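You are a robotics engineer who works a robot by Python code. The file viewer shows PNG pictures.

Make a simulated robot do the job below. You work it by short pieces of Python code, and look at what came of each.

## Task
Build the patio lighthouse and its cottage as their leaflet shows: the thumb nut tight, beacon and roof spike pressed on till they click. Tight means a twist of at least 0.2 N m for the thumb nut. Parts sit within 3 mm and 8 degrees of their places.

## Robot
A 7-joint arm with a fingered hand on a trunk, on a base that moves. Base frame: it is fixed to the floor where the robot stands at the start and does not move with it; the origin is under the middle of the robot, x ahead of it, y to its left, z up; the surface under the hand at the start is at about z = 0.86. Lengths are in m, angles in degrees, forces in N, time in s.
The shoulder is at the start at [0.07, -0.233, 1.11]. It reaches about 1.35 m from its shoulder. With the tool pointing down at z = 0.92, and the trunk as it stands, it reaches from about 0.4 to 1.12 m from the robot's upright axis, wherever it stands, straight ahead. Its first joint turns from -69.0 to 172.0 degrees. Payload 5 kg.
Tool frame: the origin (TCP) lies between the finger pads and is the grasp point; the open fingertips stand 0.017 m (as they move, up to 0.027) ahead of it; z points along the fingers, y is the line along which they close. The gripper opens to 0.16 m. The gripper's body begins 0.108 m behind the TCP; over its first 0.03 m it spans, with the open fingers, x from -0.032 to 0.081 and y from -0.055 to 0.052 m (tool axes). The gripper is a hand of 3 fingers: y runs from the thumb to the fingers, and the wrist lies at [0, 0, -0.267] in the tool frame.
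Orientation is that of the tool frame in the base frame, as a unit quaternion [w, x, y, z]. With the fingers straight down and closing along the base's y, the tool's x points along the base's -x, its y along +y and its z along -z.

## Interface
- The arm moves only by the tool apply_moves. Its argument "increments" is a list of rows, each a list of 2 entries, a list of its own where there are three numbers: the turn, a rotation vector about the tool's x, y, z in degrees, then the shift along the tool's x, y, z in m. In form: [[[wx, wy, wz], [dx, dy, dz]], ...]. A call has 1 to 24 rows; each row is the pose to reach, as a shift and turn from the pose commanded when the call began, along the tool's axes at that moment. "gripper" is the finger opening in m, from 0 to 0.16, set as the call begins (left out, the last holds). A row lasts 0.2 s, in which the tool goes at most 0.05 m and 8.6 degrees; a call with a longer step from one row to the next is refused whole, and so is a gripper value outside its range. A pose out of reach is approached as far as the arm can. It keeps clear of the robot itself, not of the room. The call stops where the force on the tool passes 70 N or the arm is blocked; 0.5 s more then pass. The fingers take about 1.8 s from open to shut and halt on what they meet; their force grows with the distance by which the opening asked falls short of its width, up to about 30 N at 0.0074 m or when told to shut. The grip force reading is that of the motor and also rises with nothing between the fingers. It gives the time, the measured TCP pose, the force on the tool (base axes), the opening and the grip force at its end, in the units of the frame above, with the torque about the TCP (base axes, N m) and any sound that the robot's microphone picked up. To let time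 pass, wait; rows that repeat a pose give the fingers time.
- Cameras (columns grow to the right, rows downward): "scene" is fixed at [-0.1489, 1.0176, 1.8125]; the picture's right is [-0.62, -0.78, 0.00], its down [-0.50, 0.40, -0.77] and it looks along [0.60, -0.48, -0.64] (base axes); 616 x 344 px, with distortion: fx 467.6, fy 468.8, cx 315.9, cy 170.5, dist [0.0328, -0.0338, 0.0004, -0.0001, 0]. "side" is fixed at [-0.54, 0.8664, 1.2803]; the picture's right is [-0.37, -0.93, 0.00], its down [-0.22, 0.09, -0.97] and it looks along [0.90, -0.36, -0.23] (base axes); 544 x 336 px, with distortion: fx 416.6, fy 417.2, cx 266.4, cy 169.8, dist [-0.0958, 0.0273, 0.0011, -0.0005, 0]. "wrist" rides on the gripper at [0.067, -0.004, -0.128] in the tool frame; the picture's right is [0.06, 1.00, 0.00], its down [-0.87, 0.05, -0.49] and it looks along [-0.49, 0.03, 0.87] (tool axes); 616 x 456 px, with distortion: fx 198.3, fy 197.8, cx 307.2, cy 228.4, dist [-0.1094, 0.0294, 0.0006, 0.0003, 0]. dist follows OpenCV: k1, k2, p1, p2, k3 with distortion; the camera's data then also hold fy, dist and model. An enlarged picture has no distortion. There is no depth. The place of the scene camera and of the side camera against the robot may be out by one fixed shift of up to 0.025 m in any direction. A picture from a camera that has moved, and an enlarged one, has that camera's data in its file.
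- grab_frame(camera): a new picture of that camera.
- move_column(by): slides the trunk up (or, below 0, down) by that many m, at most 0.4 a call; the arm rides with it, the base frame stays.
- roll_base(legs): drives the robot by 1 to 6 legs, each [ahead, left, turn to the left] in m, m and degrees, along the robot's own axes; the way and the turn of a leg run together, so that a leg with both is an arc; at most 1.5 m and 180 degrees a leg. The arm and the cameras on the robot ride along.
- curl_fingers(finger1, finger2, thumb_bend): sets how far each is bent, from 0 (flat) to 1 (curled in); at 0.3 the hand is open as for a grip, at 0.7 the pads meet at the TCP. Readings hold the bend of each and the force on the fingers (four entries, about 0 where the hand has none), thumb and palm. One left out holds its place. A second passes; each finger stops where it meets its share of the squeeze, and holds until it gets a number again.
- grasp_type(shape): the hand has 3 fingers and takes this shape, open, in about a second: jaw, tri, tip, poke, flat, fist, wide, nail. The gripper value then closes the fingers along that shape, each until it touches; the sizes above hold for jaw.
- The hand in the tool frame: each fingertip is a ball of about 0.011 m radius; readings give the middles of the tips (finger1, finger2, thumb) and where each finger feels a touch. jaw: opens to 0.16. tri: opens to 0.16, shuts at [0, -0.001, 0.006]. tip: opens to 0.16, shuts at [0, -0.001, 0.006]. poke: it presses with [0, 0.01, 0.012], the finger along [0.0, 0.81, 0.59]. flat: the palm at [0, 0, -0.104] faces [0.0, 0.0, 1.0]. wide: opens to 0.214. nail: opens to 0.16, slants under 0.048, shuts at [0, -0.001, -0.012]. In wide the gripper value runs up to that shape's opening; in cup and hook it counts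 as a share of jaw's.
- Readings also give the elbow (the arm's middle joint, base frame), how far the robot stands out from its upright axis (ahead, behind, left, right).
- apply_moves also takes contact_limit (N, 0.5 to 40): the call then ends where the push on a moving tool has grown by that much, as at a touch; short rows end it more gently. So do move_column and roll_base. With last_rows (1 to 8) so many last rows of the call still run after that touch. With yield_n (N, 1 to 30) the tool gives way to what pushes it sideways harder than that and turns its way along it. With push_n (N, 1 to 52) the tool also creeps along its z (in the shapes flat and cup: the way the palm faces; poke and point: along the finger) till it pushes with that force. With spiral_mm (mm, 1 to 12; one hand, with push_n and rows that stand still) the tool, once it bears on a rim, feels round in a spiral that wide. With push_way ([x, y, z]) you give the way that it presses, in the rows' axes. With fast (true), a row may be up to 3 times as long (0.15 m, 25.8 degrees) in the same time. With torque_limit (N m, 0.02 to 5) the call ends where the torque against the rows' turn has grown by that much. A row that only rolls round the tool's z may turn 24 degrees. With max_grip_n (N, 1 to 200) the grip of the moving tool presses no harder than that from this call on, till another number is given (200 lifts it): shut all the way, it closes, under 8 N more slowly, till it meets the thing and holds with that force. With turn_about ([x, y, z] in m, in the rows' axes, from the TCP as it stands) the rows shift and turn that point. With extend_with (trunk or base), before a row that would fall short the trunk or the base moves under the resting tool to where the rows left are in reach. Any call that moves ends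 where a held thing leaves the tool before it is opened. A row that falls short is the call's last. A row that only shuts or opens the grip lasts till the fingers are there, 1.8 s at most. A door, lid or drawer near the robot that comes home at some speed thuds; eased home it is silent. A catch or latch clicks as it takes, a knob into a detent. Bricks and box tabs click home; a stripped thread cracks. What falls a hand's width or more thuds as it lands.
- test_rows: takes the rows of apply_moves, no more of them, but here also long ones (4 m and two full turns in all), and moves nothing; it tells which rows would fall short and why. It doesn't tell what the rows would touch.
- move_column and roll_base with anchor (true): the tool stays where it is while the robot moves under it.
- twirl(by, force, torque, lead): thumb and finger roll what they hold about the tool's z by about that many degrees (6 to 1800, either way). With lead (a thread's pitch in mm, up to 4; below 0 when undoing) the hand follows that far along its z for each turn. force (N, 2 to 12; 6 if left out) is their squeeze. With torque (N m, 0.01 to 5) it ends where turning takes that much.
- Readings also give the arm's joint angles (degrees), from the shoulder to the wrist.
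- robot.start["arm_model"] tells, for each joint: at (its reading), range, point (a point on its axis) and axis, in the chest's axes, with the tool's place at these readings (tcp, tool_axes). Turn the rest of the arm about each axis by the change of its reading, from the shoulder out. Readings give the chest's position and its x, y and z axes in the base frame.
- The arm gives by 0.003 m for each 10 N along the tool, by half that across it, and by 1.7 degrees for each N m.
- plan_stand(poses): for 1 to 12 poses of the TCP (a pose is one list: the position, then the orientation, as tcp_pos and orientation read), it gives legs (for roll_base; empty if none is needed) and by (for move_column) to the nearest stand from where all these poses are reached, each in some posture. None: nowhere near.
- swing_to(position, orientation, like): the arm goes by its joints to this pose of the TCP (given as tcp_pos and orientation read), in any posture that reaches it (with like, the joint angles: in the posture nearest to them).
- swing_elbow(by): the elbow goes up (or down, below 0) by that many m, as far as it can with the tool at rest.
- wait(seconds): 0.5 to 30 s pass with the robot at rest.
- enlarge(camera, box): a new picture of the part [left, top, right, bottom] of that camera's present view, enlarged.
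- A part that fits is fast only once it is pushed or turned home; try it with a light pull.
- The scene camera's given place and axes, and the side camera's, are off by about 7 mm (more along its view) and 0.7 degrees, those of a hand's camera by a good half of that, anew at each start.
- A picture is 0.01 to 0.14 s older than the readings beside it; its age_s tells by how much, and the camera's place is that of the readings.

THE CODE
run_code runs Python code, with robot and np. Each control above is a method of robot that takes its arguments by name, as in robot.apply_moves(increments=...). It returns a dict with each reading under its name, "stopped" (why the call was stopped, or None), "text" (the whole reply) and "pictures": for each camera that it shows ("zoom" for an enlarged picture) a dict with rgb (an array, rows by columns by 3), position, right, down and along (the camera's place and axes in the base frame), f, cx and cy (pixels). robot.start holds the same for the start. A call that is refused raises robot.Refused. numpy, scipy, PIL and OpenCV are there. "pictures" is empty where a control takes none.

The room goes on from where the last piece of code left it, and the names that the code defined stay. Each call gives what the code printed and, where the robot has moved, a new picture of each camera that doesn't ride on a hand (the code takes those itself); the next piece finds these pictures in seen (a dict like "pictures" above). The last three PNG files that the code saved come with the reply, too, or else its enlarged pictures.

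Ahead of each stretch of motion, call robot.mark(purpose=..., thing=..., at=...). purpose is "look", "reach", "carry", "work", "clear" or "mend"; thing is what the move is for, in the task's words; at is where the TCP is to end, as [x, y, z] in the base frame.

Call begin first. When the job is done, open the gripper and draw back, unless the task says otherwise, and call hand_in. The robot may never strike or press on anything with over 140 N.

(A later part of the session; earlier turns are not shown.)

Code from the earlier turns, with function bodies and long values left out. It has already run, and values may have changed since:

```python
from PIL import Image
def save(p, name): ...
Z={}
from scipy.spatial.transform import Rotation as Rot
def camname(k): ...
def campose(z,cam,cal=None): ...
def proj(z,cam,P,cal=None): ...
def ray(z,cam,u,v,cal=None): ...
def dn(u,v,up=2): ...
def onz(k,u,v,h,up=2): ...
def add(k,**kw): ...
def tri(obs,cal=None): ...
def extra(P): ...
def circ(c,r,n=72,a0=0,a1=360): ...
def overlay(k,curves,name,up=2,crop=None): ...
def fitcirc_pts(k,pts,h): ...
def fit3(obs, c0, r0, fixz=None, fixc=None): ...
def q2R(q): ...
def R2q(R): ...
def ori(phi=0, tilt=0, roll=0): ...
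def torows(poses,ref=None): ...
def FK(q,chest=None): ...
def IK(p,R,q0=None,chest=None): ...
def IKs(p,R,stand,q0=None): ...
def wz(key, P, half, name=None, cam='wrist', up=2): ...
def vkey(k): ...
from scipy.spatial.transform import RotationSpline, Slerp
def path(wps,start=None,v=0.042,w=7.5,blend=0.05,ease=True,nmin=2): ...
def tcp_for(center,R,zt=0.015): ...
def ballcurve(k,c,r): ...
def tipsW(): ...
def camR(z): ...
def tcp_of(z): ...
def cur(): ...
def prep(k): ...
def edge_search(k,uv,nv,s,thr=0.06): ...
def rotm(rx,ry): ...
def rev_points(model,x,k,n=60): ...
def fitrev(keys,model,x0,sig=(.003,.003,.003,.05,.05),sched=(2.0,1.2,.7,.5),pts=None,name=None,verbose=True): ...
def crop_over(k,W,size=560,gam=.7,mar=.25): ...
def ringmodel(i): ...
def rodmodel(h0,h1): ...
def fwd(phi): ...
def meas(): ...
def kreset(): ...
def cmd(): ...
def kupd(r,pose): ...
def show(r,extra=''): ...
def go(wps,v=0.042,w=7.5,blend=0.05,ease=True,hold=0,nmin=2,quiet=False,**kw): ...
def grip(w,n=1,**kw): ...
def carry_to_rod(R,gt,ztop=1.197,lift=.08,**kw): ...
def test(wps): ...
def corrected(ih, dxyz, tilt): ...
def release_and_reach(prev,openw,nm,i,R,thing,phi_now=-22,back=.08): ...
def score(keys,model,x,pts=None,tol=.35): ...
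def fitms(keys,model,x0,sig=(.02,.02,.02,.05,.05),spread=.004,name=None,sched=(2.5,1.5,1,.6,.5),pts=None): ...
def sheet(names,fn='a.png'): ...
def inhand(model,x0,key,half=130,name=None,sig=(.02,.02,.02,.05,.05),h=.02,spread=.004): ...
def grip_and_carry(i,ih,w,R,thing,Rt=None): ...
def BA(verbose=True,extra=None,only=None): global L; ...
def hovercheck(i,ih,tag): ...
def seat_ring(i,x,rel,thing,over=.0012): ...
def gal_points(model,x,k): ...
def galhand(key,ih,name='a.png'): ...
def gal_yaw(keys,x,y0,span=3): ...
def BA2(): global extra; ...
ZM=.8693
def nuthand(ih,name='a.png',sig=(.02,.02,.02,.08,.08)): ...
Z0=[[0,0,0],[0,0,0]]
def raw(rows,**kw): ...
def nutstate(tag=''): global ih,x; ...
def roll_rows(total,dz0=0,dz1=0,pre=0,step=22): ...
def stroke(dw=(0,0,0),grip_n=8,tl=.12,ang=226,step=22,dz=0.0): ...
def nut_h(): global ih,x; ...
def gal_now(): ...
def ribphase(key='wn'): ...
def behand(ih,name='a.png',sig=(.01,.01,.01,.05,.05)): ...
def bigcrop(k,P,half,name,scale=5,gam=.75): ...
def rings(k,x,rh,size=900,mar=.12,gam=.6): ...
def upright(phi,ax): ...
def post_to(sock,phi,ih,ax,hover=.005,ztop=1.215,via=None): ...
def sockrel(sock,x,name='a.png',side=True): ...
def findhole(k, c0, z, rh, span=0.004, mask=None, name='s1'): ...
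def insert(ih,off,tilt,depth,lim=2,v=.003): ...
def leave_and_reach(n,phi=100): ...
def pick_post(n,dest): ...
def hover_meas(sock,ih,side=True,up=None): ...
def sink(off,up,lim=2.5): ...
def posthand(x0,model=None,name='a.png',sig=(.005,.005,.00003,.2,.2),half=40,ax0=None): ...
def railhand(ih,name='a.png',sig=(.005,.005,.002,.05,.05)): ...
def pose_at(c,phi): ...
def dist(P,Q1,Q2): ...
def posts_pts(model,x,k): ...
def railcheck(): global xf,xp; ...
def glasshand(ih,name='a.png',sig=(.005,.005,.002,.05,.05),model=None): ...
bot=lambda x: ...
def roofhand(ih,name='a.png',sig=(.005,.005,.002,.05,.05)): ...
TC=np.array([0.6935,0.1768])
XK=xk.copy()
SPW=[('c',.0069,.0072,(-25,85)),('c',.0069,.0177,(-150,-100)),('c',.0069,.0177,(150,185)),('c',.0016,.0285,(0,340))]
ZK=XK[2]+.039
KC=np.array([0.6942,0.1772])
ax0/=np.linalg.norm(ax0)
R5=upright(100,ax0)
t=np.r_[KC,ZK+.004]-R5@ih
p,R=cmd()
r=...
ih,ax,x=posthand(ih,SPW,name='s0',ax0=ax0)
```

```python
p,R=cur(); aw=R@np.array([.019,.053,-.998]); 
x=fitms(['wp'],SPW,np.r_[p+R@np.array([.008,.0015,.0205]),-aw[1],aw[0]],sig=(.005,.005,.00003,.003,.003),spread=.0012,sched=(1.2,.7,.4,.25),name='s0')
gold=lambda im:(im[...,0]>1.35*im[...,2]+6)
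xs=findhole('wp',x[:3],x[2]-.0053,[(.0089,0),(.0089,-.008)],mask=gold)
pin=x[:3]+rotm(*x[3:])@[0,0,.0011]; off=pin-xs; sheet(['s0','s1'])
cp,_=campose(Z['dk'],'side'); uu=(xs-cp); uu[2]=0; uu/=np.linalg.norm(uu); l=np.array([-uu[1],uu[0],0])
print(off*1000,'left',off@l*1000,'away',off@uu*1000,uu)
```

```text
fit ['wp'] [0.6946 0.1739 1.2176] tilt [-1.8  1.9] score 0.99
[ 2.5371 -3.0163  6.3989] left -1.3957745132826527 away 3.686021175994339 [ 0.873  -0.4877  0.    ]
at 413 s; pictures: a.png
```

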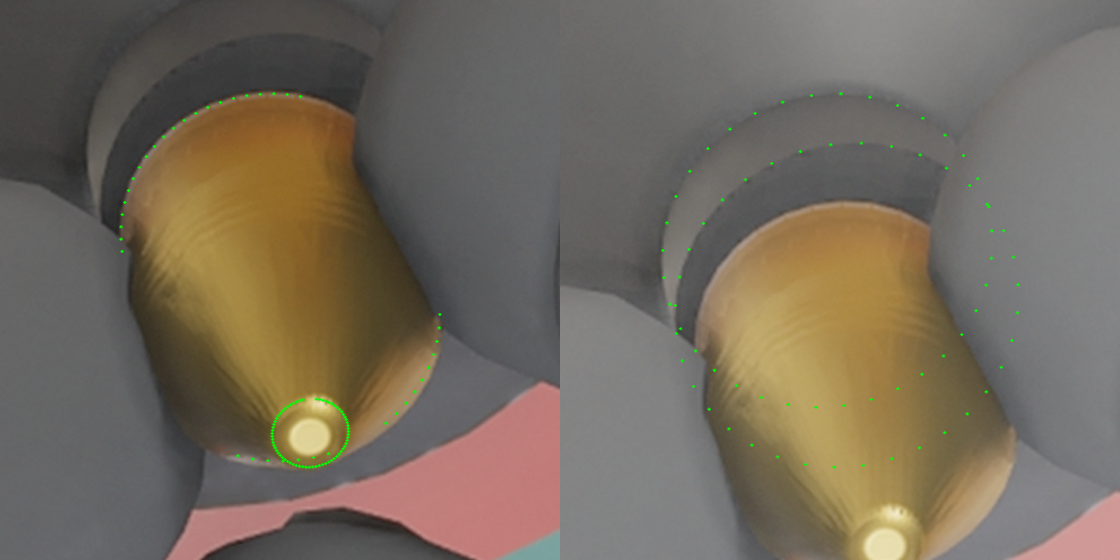

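```python
p,R=cmd(); r=go([(p+[-.0025,.0029,-.0042],R)],v=.003)
def spikerel(up):
    global x
    p,R=cur(); aw=R@np.array([.019,.053,-.998]); wz('wp',p+R@[.008,.0015,.008],40,None)
    x=fitms(['wp'],SPW,np.r_[p+R@np.array([.008,.0015,.0205]),-aw[1],aw[0]],sig=(.005,.005,.00003,.01,.01),spread=.0012,sched=(1.2,.7,.4,.25),name='s0')
    xs=findhole('wp',x[:3],x[2]+.0011-up,[(.0089,0),(.0089,-.008)],mask=gold,span=.003)
    off=x[:3]+rotm(*x[3:])@[0,0,.0011]-xs; sheet(['s0','s1']); print(off*1000,'left',off@l*1000,'away',off@uu*1000); return off
off=spikerel(.0022); wz('dk',np.r_[XK[:2],ZK+.003],14,'b.png','side');
```

```text
t=413.4 stop=None p=[0.6948 0.1871 1.2331] zax=[-0.083 -0.057 -0.995] yaw=99.9 F=[0.3, -0.2, 0.1] T=[0.02, -0.04, -0.02] gap=0.0023 gf=6.2 ff=[4.8, 0.1, 0.0, 0.0, 4.8, 0.0] j=[144, 44, -142, 107, -76, 35, -21]
   > touch: [[0.0114, 0.0082, 0.0068], -, [0.0041, -0.0039, 0.0064]]
   err mm [ 0.3 -0.3 -0.2] deg [0.02 0.03 0.01]
fit ['wp'] [0.6931 0.1768 1.2138] tilt [-2.   1.9] score 1.0
[ 0.6983 -0.6611  2.1987] left -0.23655189938743035 away 0.9320043057497522
at 413 s; pictures: scene, side, a.png, b.png
```

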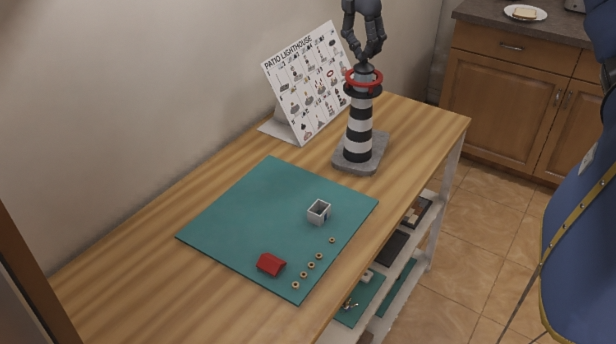

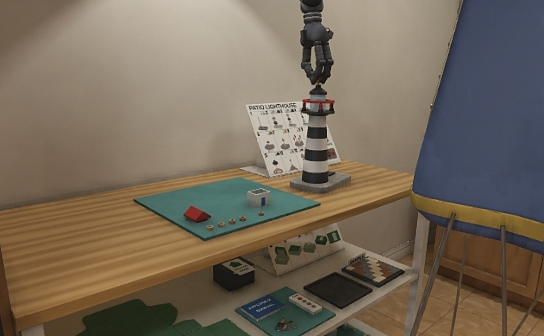

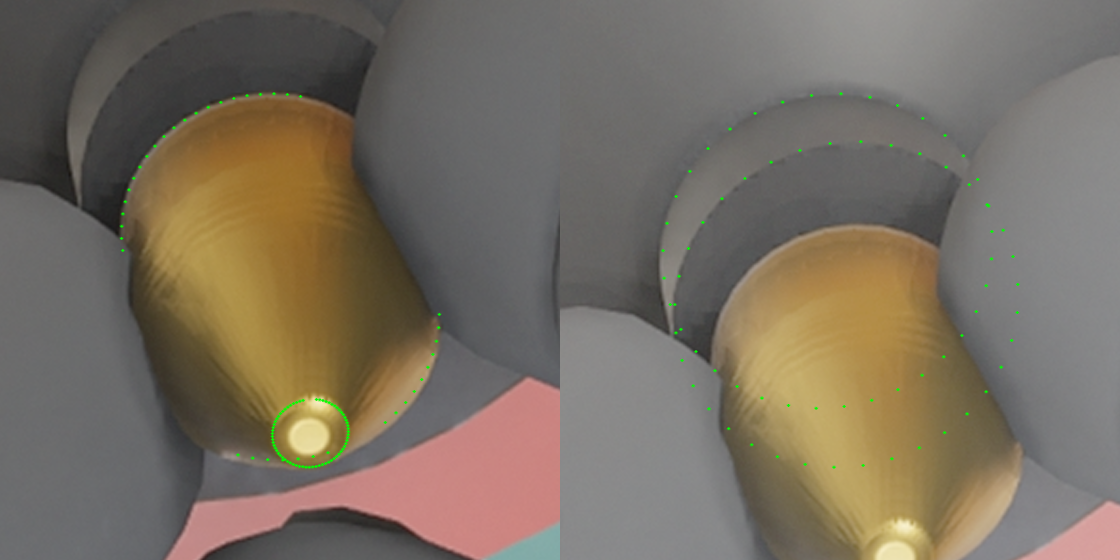

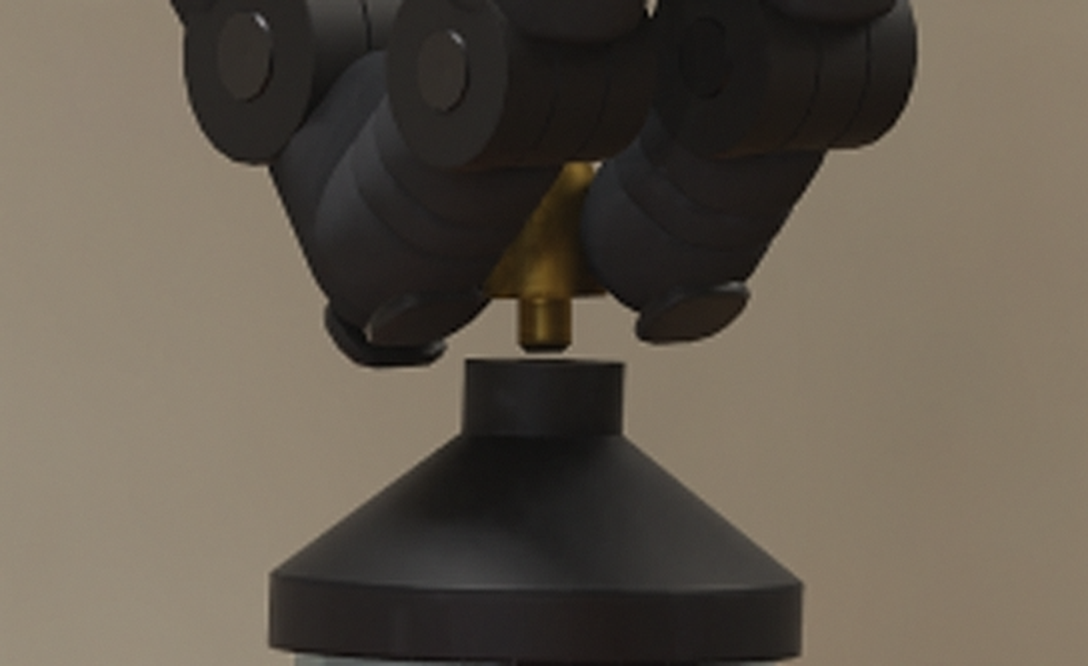

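```python
p,R=cmd(); d=np.array([-.0006,.0003,0])
r=go([(p+d+[0,0,-.0003],R),(p+d+[0,0,-.0078],R)],v=.002,blend=.0002,contact_limit=2.5); print('down',(p[2]-cmd()[0][2])*1000)
wz('dk',np.r_[XK[:2],ZK+.003],14,'b.png','side'); wz('wp',cur()[0]+cur()[1]@[.008,.0015,.008],40,'a.png');
```

```text
t=415.2 stop=stopped in row 7: the force on the tool changed by as much as was asked; the commanded pose now lies on the row's line, as far along as the tool got p=[0.6932 0.1877 1.2284] zax=[-0.084 -0.057 -0.995] yaw=99.9 F=[-0.7, 0.2, 2.0] T=[0.0, 0.01, 0.05] gap=0.0024 gf=6.1 ff=[5.6, 0.0, 0.0, 0.1, 5.7, 0.0] j=[143, 45, -141, 108, -76, 34, -21]
   > touch: [[0.0114, 0.0081, 0.0061], -, [0.0035, -0.0035, 0.0064]]
   > stopped in row 7: the force on the tool changed by as much as was asked; the commanded pose now lies on the row's line, as far along as the tool got
   err mm [-0.7 -0.1  2.8] deg [0.07 0.13 0.03]
down 4.99180102505381
at 415 s; pictures: scene, side, b.png, a.png
```

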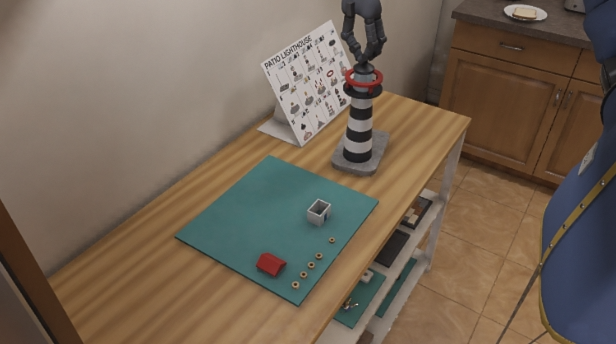

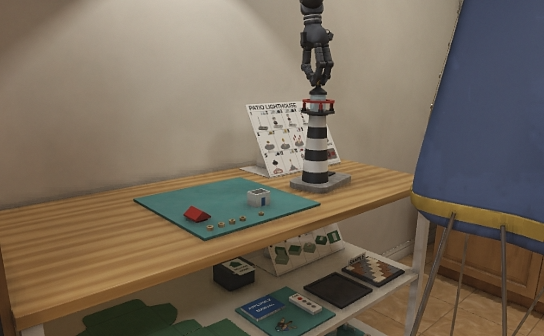

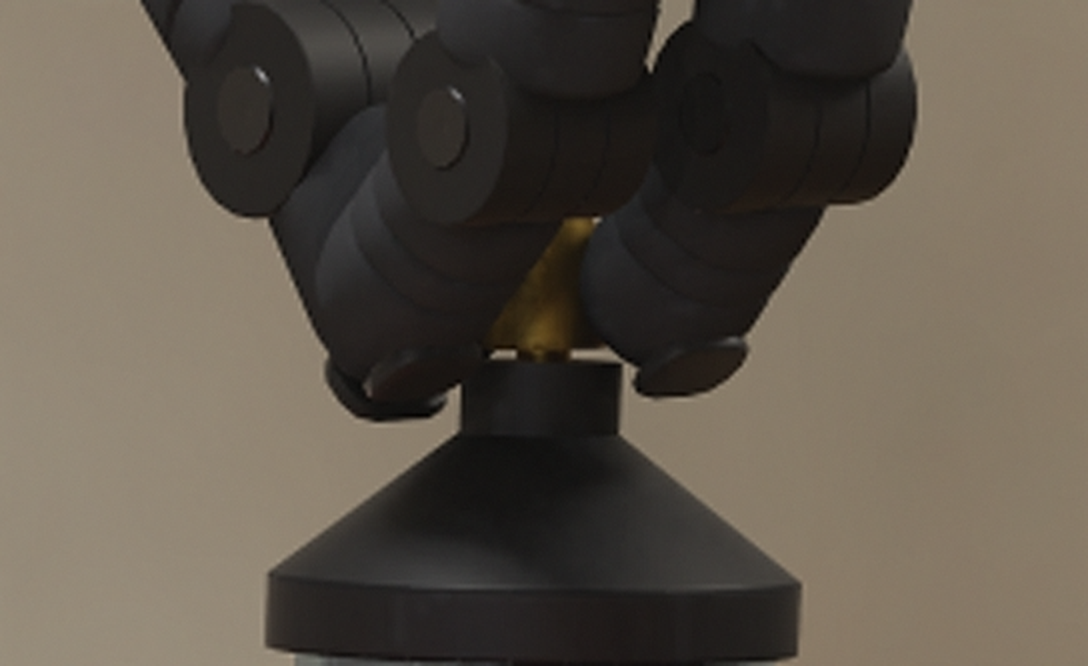

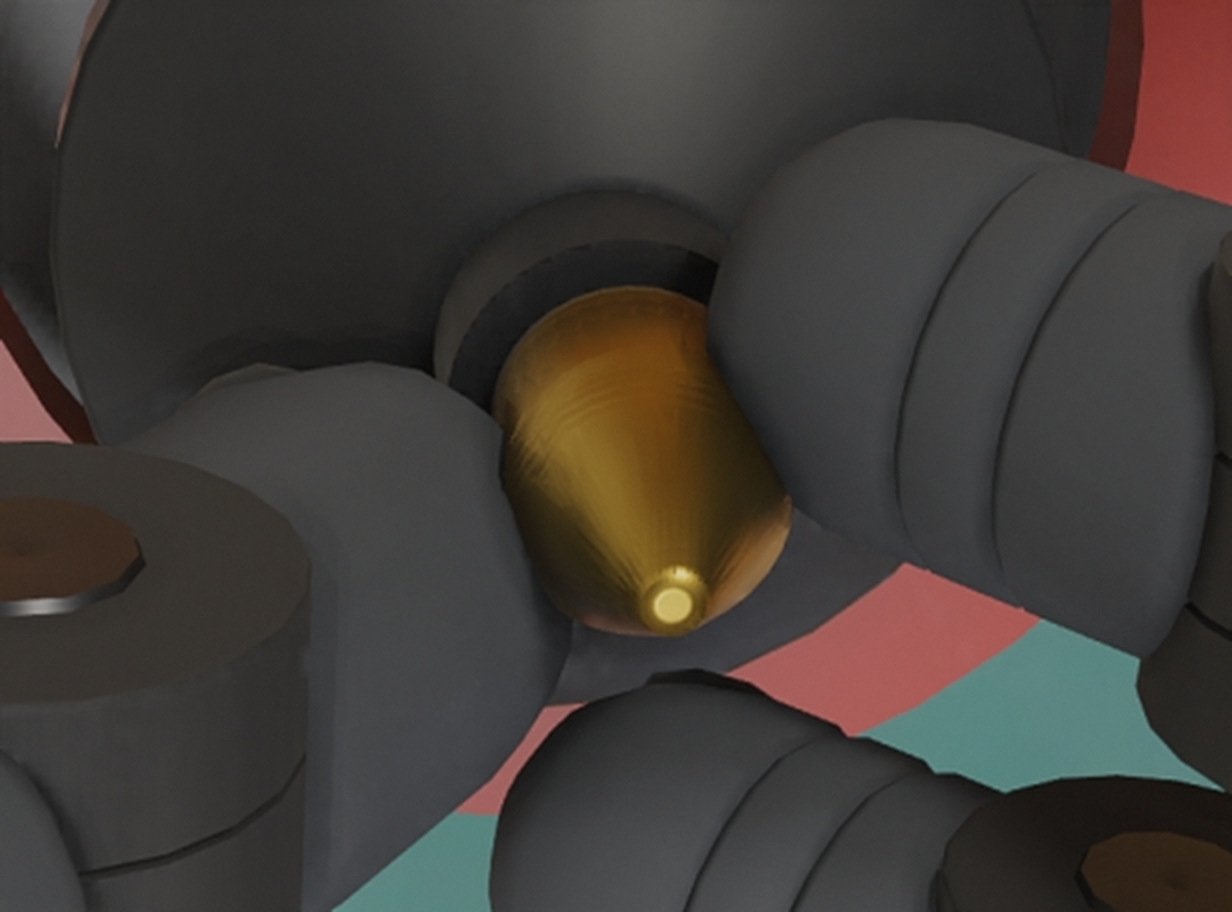

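```python
p,R=cmd(); robot.mark(purpose='work',thing='spike',at=[float(a) for a in p+[0,0,-.002]])
dw=[float(a) for a in R.T@np.array([0,0,-1.])]
r=raw([Z0]*5,push_n=12,push_way=dw,max_grip_n=10); print('moved',(cmd()[0]-p)*1000)
wz('dk',np.r_[XK[:2],ZK+.003],14,'b.png','side'); wz('wp',cur()[0]+cur()[1]@[.008,.0015,.008],40,'a.png');
```

```text
t=416.6 stop=None p=[0.6942 0.1877 1.2246] zax=[-0.083 -0.058 -0.995] yaw=100.0 F=[0.37, -0.89, 7.76] T=[-0.11, 0.01, 0.0] gap=0.0019 gf=9.9 ff=[10.5, 0.0, 0.1, 0.0, 10.7, 0.0] j=[143, 45, -141, 108, -76, 34, -21]
   > touch: [[0.0115, 0.0092, 0.0052], -, [0.0029, -0.0034, 0.0058]]
   > heard: snap
moved [ 0.9303 -0.076  -3.7767]
at 417 s; pictures: scene, side, b.png, a.png
```

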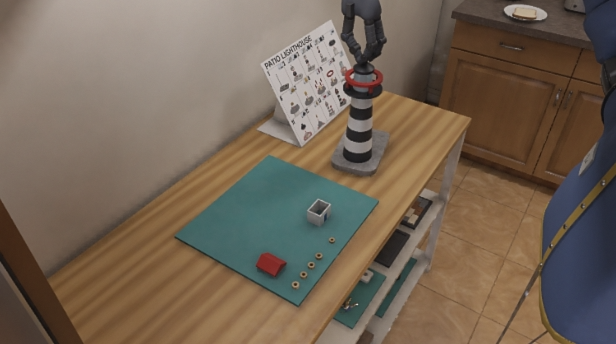

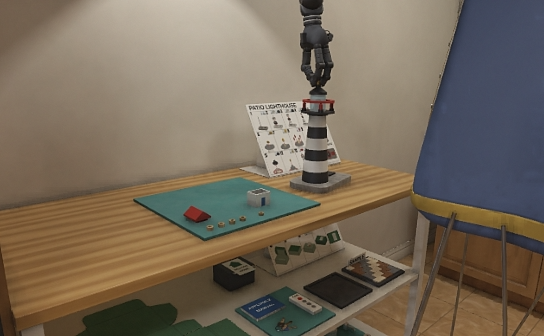

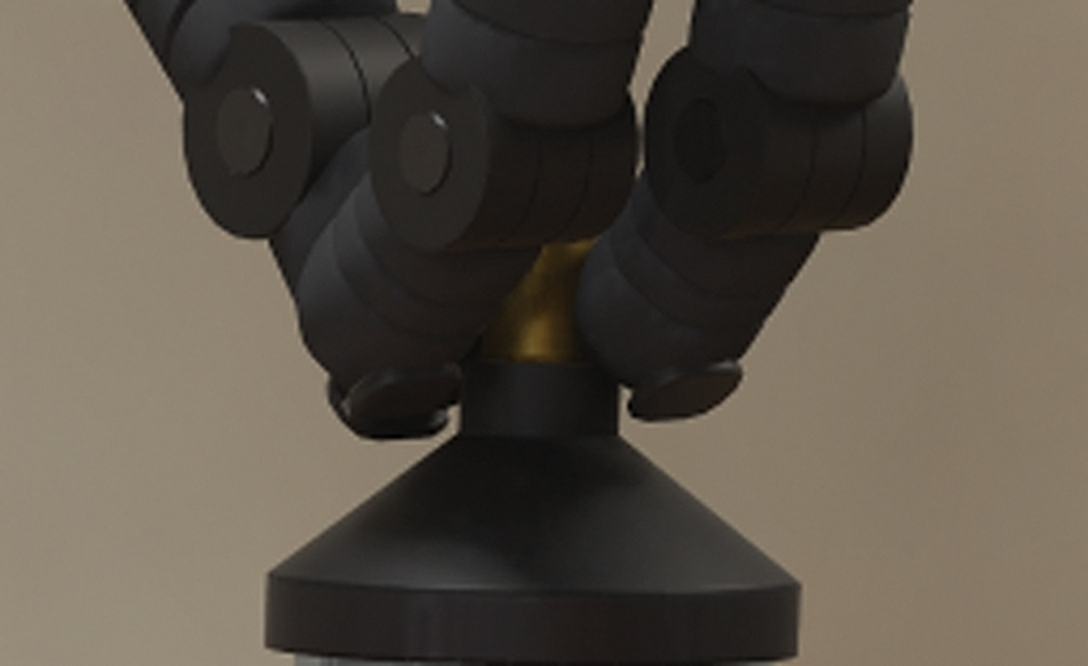

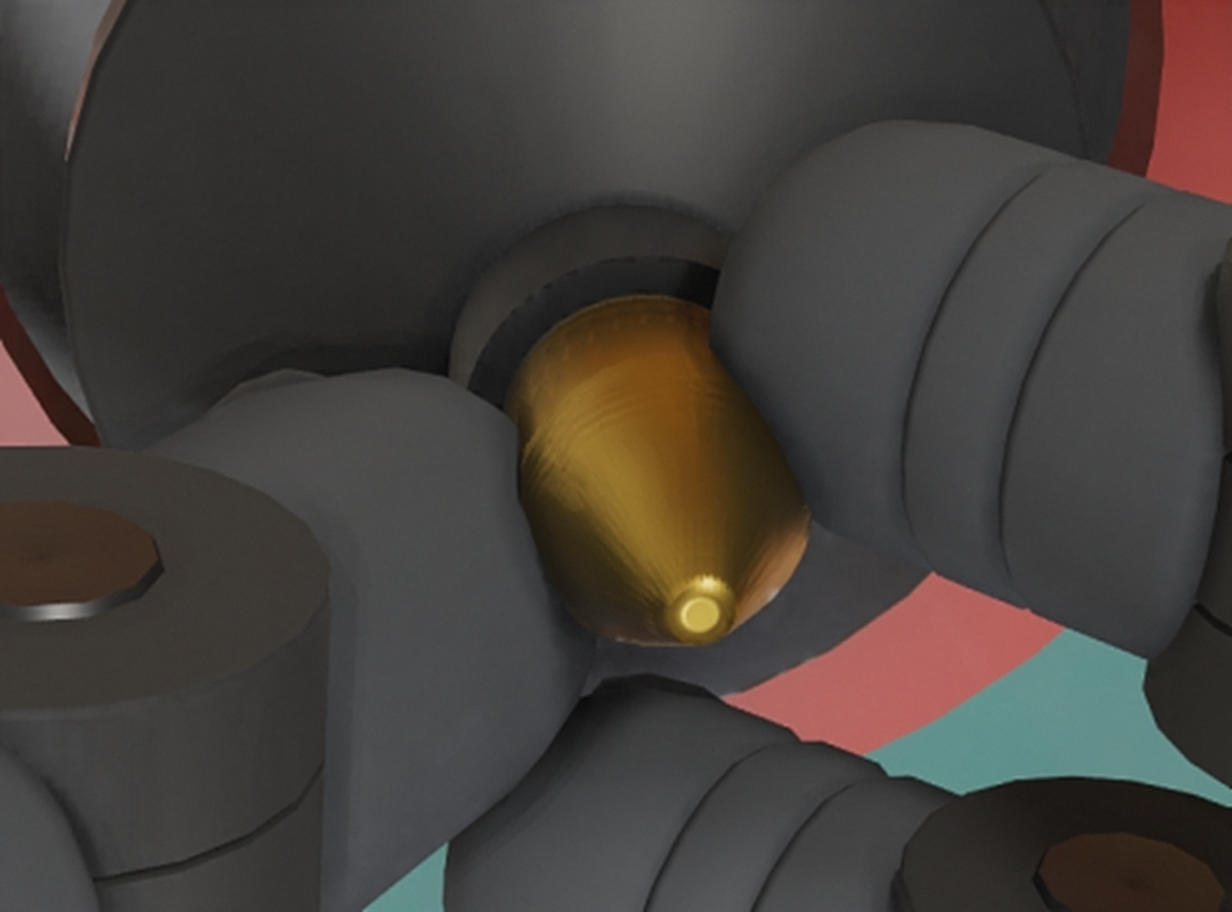

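```python
p,R=cmd(); up=R.T@np.array([0,0,1.])
r=raw([[[0,0,0],[float(a) for a in up*d]] for d in (.002,.004,.0052,.0052,.0052)]); print('moved',(cmd()[0]-p)*1000)
wz('dk',np.r_[XK[:2],1.195],18,'b.png','side');
```

```text
t=417.8 stop=None p=[0.694  0.1877 1.2266] zax=[-0.083 -0.057 -0.995] yaw=100.0 F=[-0.02, 0.03, 0.87] T=[0.01, -0.02, 0.01] gap=0.0018 gf=10.1 ff=[7.8, 0.0, 0.1, 0.0, 8.0, 0.0] j=[143, 45, -141, 108, -76, 34, -21]
   > touch: [[0.0109, 0.0093, 0.0059], -, [0.0034, -0.0027, 0.0059]]
moved [-0.156   0.0081  1.9372]
at 418 s; pictures: scene, side, b.png
```

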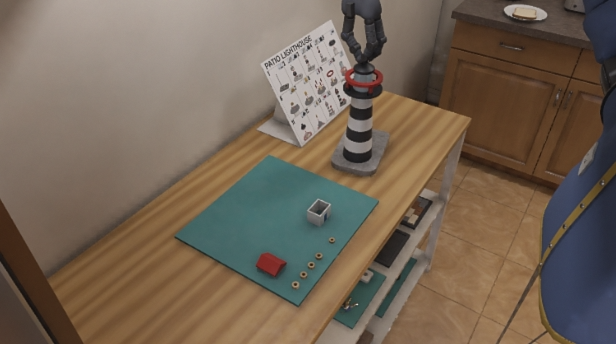

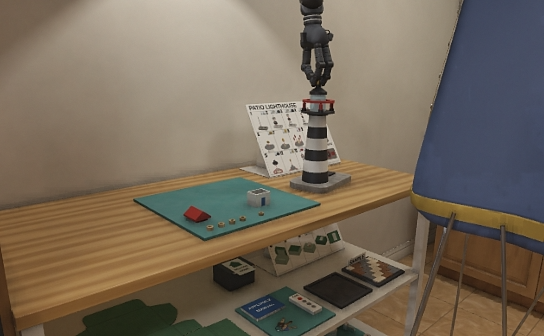

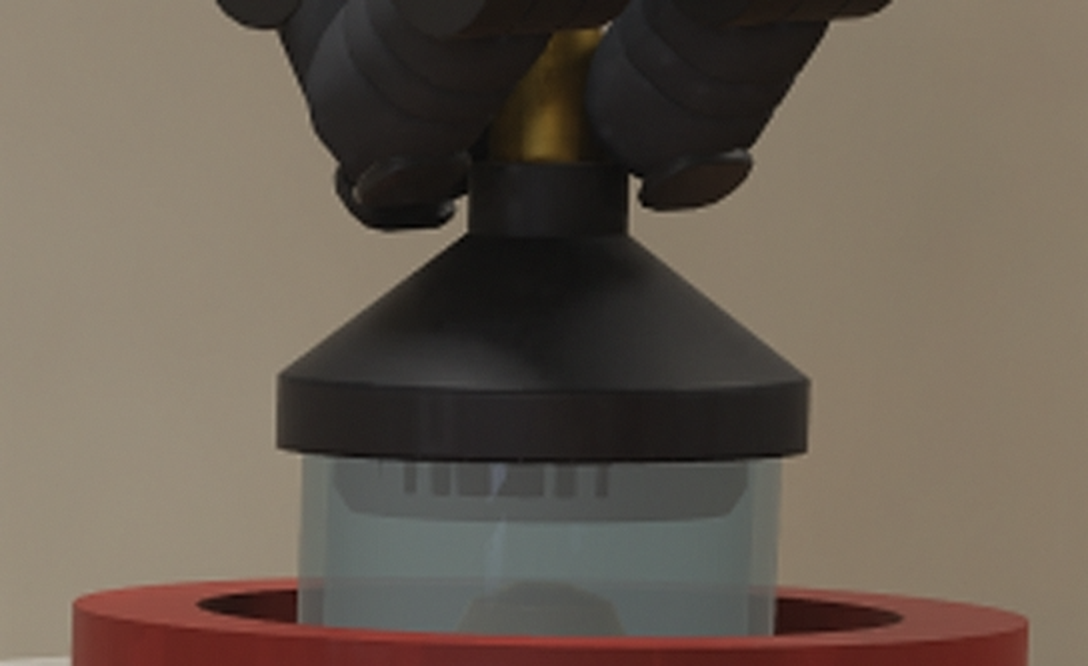

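```python
r=raw([[[0,0,0],[float(a) for a in up*d]] for d in (.0018,.0018)])
old=Z['dk']['rgb'].copy(); wz('dk',np.r_[XK[:2],1.195],18,'b.png','side')
for nm,im in [('before',old),('after',Z['dk']['rgb'])]:
    c=im[215:240,260:290].astype(float).mean((1,2)); print(nm,'roof rim bottom row',215+np.interp((c[0]+c[-1])/2,np.maximum.accumulate(c),np.arange(len(c))))
```

```text
t=418.2 stop=None p=[0.6933 0.1881 1.2274] zax=[-0.083 -0.056 -0.995] yaw=100.0 F=[0.5, -0.7, -0.8] T=[-0.01, -0.01, 0.01] gap=0.0018 gf=10.1 ff=[7.7, 0.1, 0.1, 0.1, 7.9, 0.0] j=[143, 45, -141, 108, -76, 34, -21]
   > touch: [[0.0103, 0.0084, 0.0059], -, [0.0039, -0.0026, 0.0055]]
before roof rim bottom row 231.87405778894473
after roof rim bottom row 230.7319639278557
at 418 s; pictures: scene, side, b.png
```

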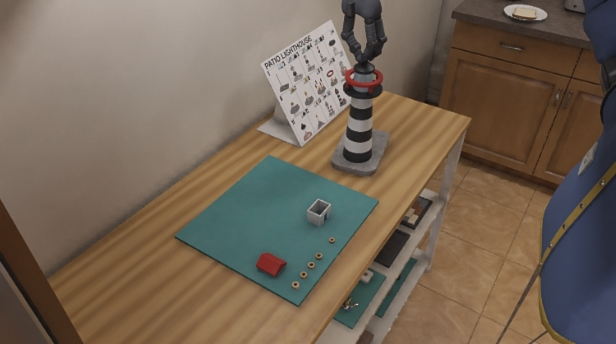

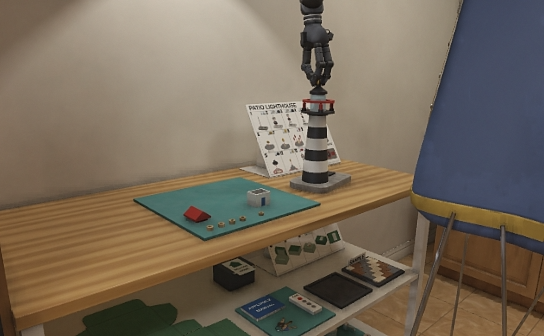

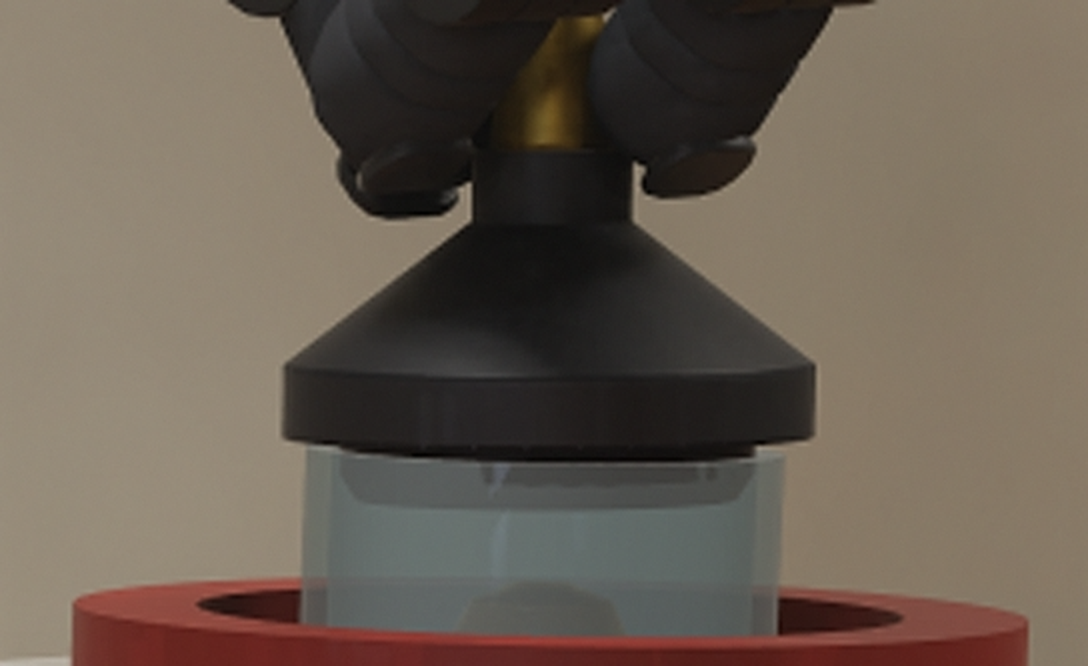

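```python
r=raw([[[0,0,0],[float(a) for a in -up*d]] for d in (.0018,)])
p,R=cmd(); robot.mark(purpose='clear',thing='spike',at=[float(a) for a in p+[0,0,.05]])
grip(.022,max_grip_n=200)
PL=np.array([0.742,0.096,0.89])
wz('wpl',PL,60,'a.png'); wz('spl',[0.735,0.11,0.89],34,'b.png','scene'); wz('dpl',[0.735,0.11,0.89],30,'c.png','side');
```

```text
t=418.8 stop=None p=[0.6939 0.1876 1.2262] zax=[-0.085 -0.057 -0.995] yaw=100.0 F=[0.1, 0.1, 0.9] T=[0.03, -0.04, 0.0] gap=0.0015 gf=9.7 ff=[8.0, 0.1, 0.1, 0.0, 8.4, 0.1] j=[143, 45, -141, 108, -76, 34, -21]
   > touch: [[0.0106, 0.0089, 0.0054], -, [0.0039, -0.0032, 0.0064]]
t=420.1 stop=None p=[0.6938 0.1876 1.2259] zax=[-0.085 -0.057 -0.995] yaw=100.0 F=[-0.13, -0.2, 0.51] T=[-0.03, 0.0, 0.01] gap=0.0217 gf=0.0 ff=[0.0, 0.0, 0.1, 0.0, 0.1, 0.0] j=[143, 45, -141, 108, -76, 34, -21]
at 420 s; pictures: scene, side, a.png, b.png, c.png
```

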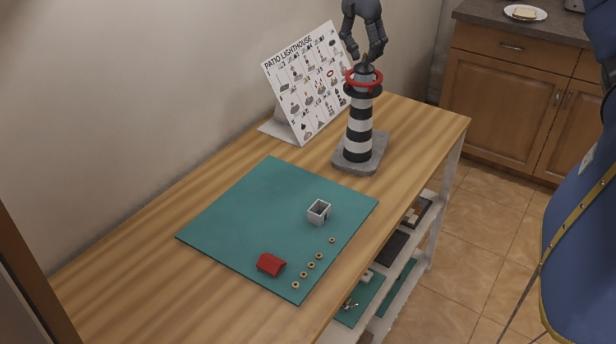

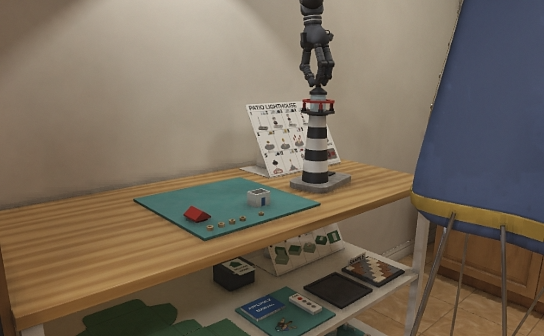

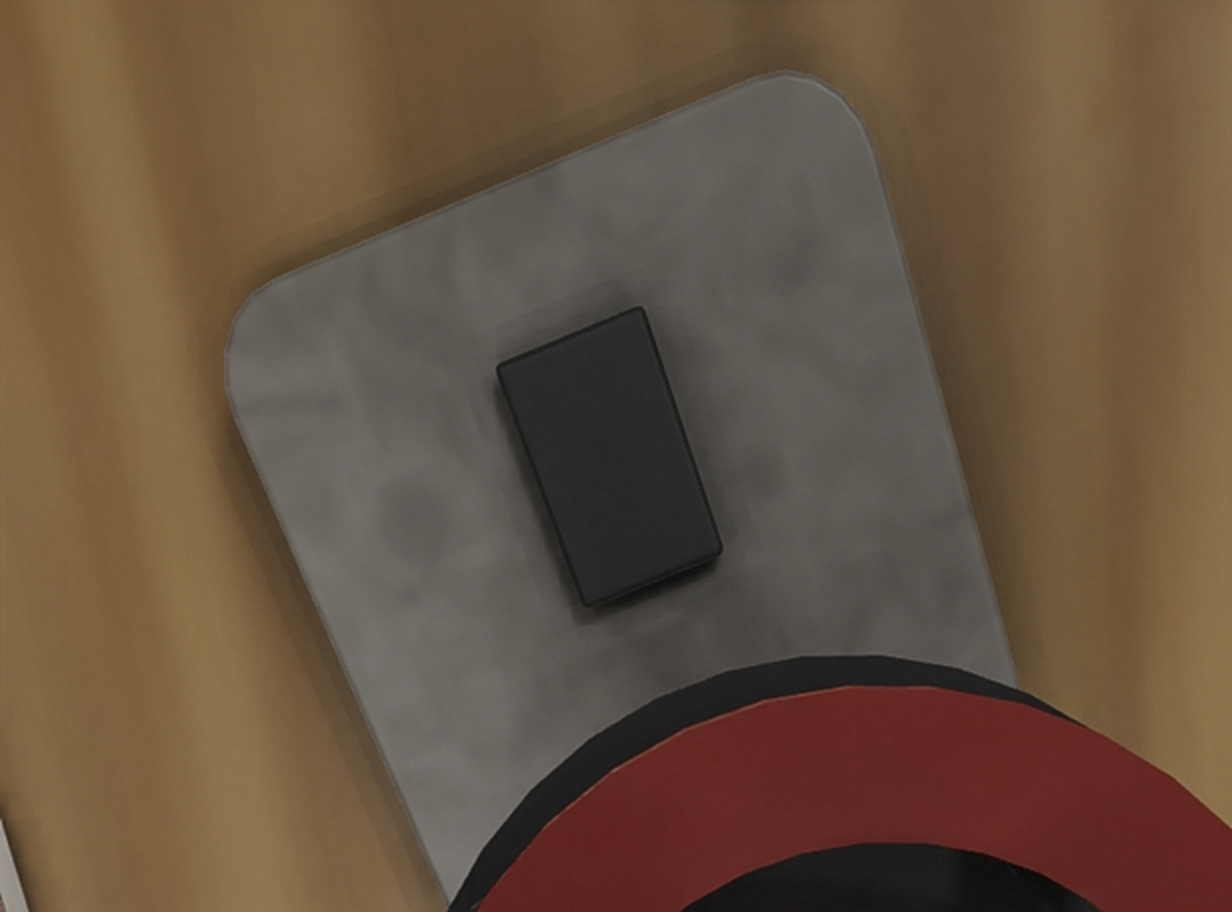

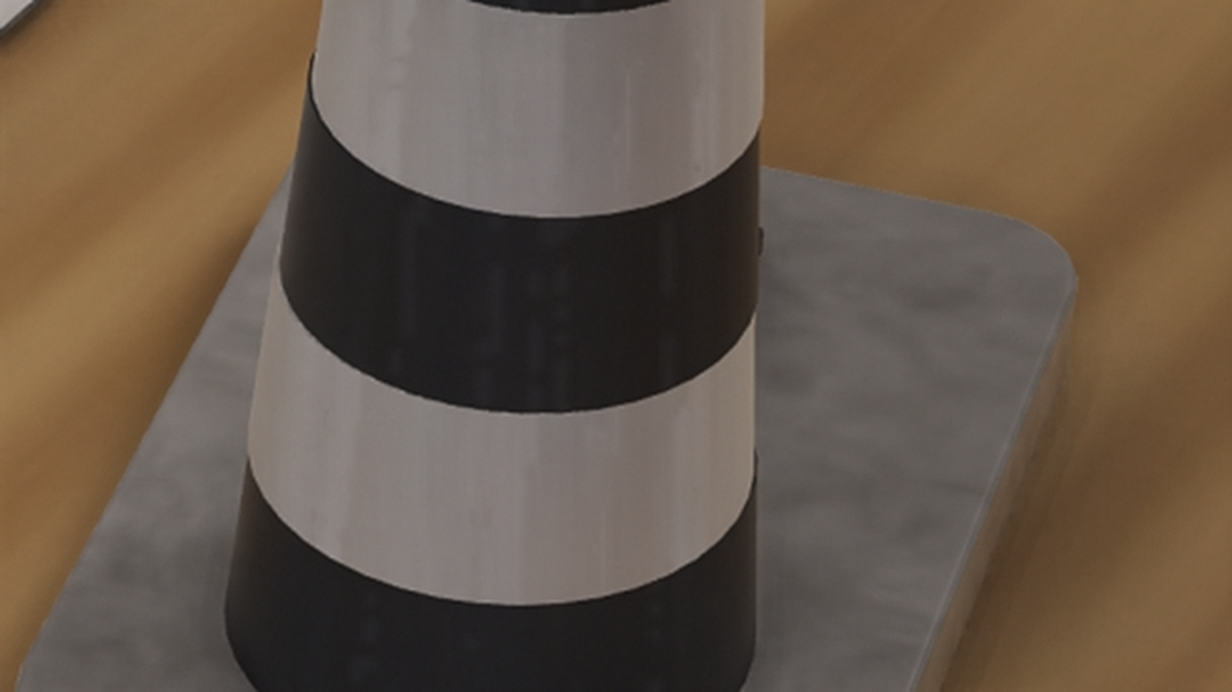

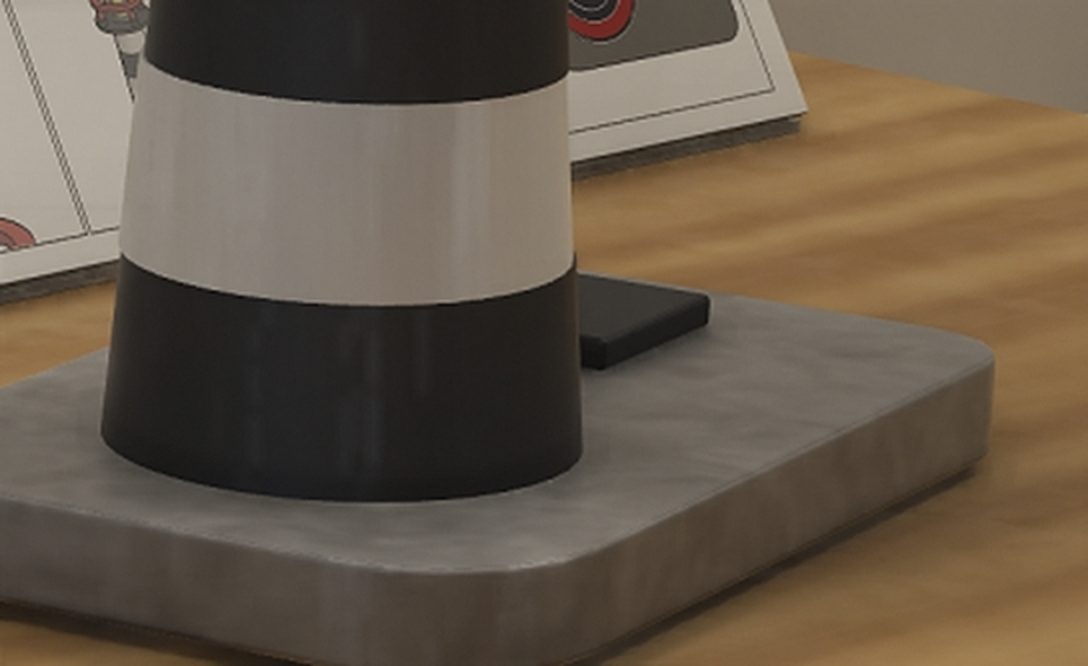

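```python
d=cur()[0]-cmd()[0]
PC=np.array([onz('wpl',u_,v_,0.893)-d for u_,v_ in [(496,367),(643,305),(724,552),(583,608)]]); print(PC, PC.mean(0))
e1=(PC[0]+PC[1]-PC[2]-PC[3])/2; e2=(PC[1]+PC[2]-PC[0]-PC[3])/2; print(np.linalg.norm(e1),np.linalg.norm(e2),np.degrees(np.arctan2(e1[1],e1[0])),np.degrees(np.arctan2(e2[1],e2[0])))
print('side:',onz('dpl',603,338,0.893),onz('dpl',709,295,0.893))
wz('drr',[0.494,0.643,0.885],18,'a.png','side'); wz('srr',[0.494,0.643,0.885],22,'b.png','scene'); wz('dco',[0.556,0.443,0.89],18,None,'side'); wz('sco',[0.556,0.443,0.89],22,'c.png','scene');
```

```text
[[0.7726 0.0824 0.8929]
 [0.744  0.0639 0.8929]
 [0.7184 0.1045 0.8929]
 [0.7474 0.1229 0.8929]] [0.7456 0.0934 0.8929]
0.04789717480583774 0.03417790797740838 -57.864917717737484 -147.4106675821042
side: [0.7171 0.1064 0.893 ] [0.7412 0.0671 0.893 ]
at 420 s; pictures: a.png, b.png, c.png
```

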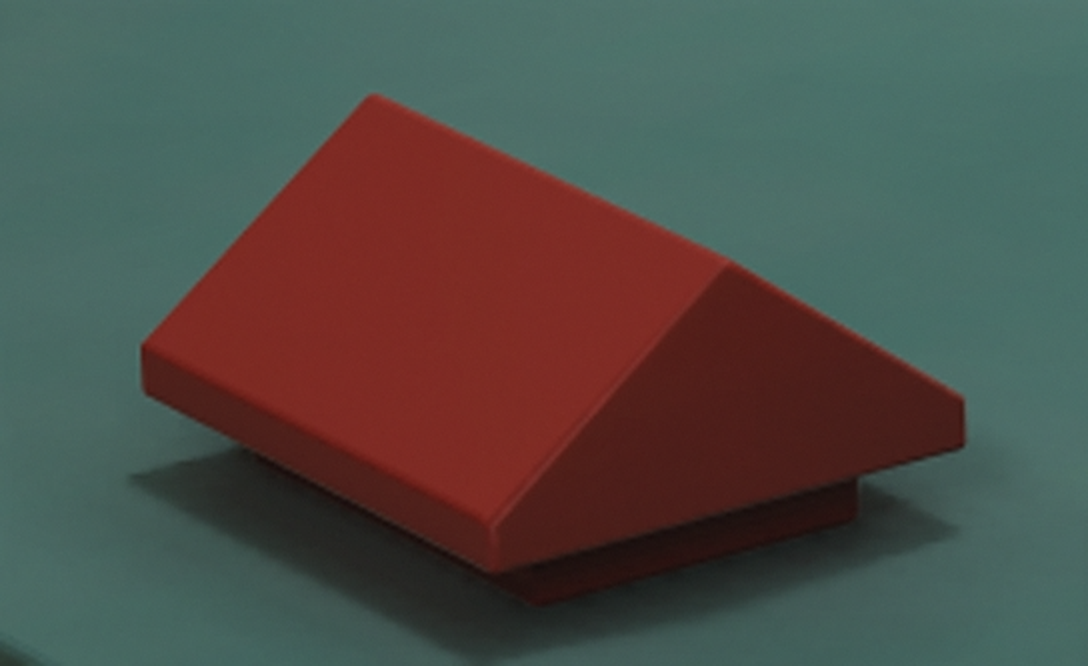

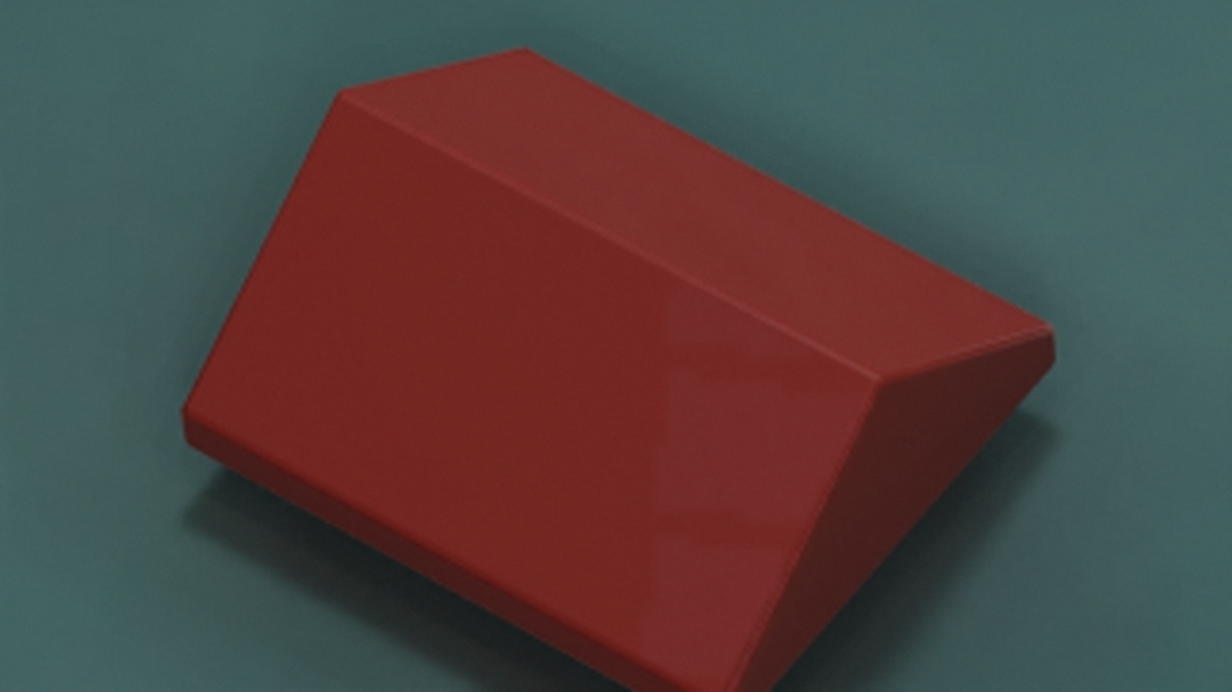

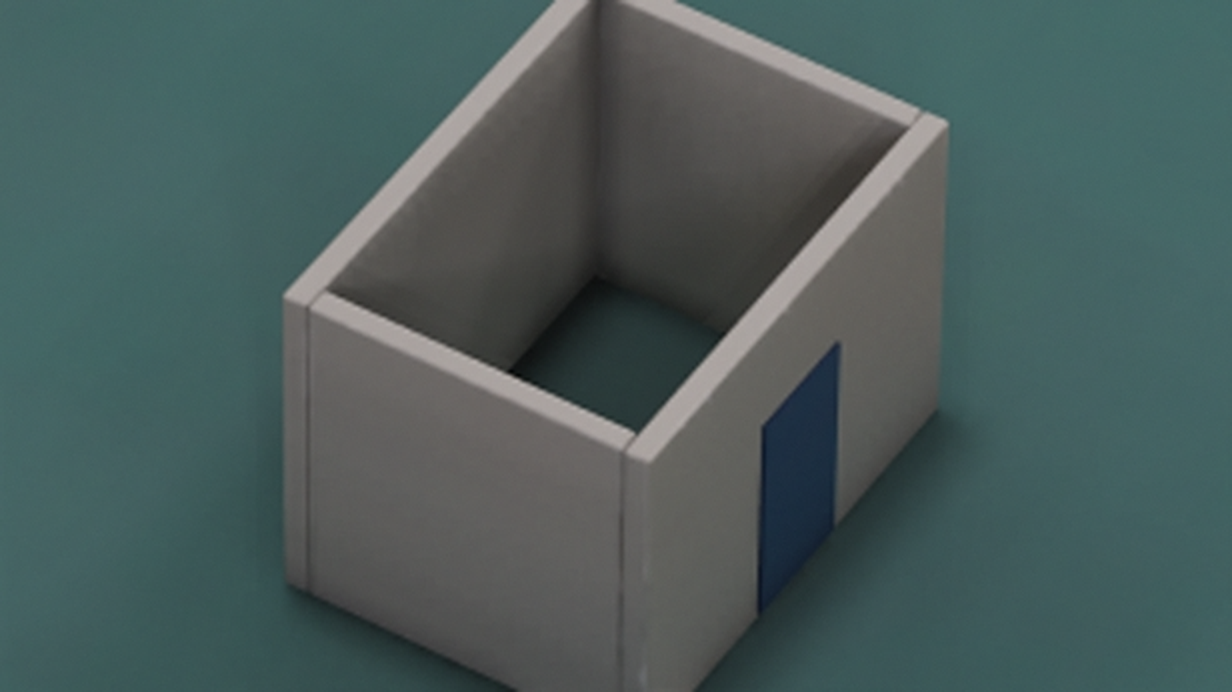

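```python
def T2(a,b): return tri([('drr',*dn(*a)),('srr',*dn(*b))])
for n,a,b in [('ridge far',(373,93),(340,92)),('ridge near',(727,260),(878,380)),('eaveL far top',(141,346),(182,410)),('eaveL far bot',(143,391),(187,441)),('eaveR near top',(965,397),(1053,326)),('eaveR near bot',(965,445),(1056,361))]:
    print(n,T2(a,b))
print('spigot bottom',onz('drr',537,605,ZM),onz('drr',857,520,ZM))
wz('slf',[0.90,0.20,0.93],40,'a.png','scene'); wz('wlf',[0.90,0.20,0.95],90,'b.png')
for k in ['s1','s2','s3','s4','s5','d1','d2','d3','s4b','d1b','d3b','d6b']: print(k,int(Z[k]['f']),round(Z[k]['cx']),round(Z[k]['cy']))
```

```text
ridge far [0.5222 0.6523 0.8999]
ridge near [0.4668 0.6328 0.8997]
eaveL far top [0.5144 0.6756 0.881 ]
eaveL far bot [0.5143 0.6755 0.8767]
eaveR near top [0.475  0.6093 0.8812]
eaveR near bot [0.4746 0.6094 0.8768]
spigot bottom [0.468  0.6501 0.8693] [0.4788 0.6184 0.8693]
s1 2320 708 -22
s2 2323 436 126
s3 2036 377 -193
s4 2499 59 296
s5 2955 156 -60
d1 1451 84 245
d2 2512 189 14
d3 2495 612 -115
s4b 2499 59 296
d1b 1451 84 245
d3b 2504 462 -166
d6b 2500 -82 120
at 420 s; pictures: a.png, b.png
```

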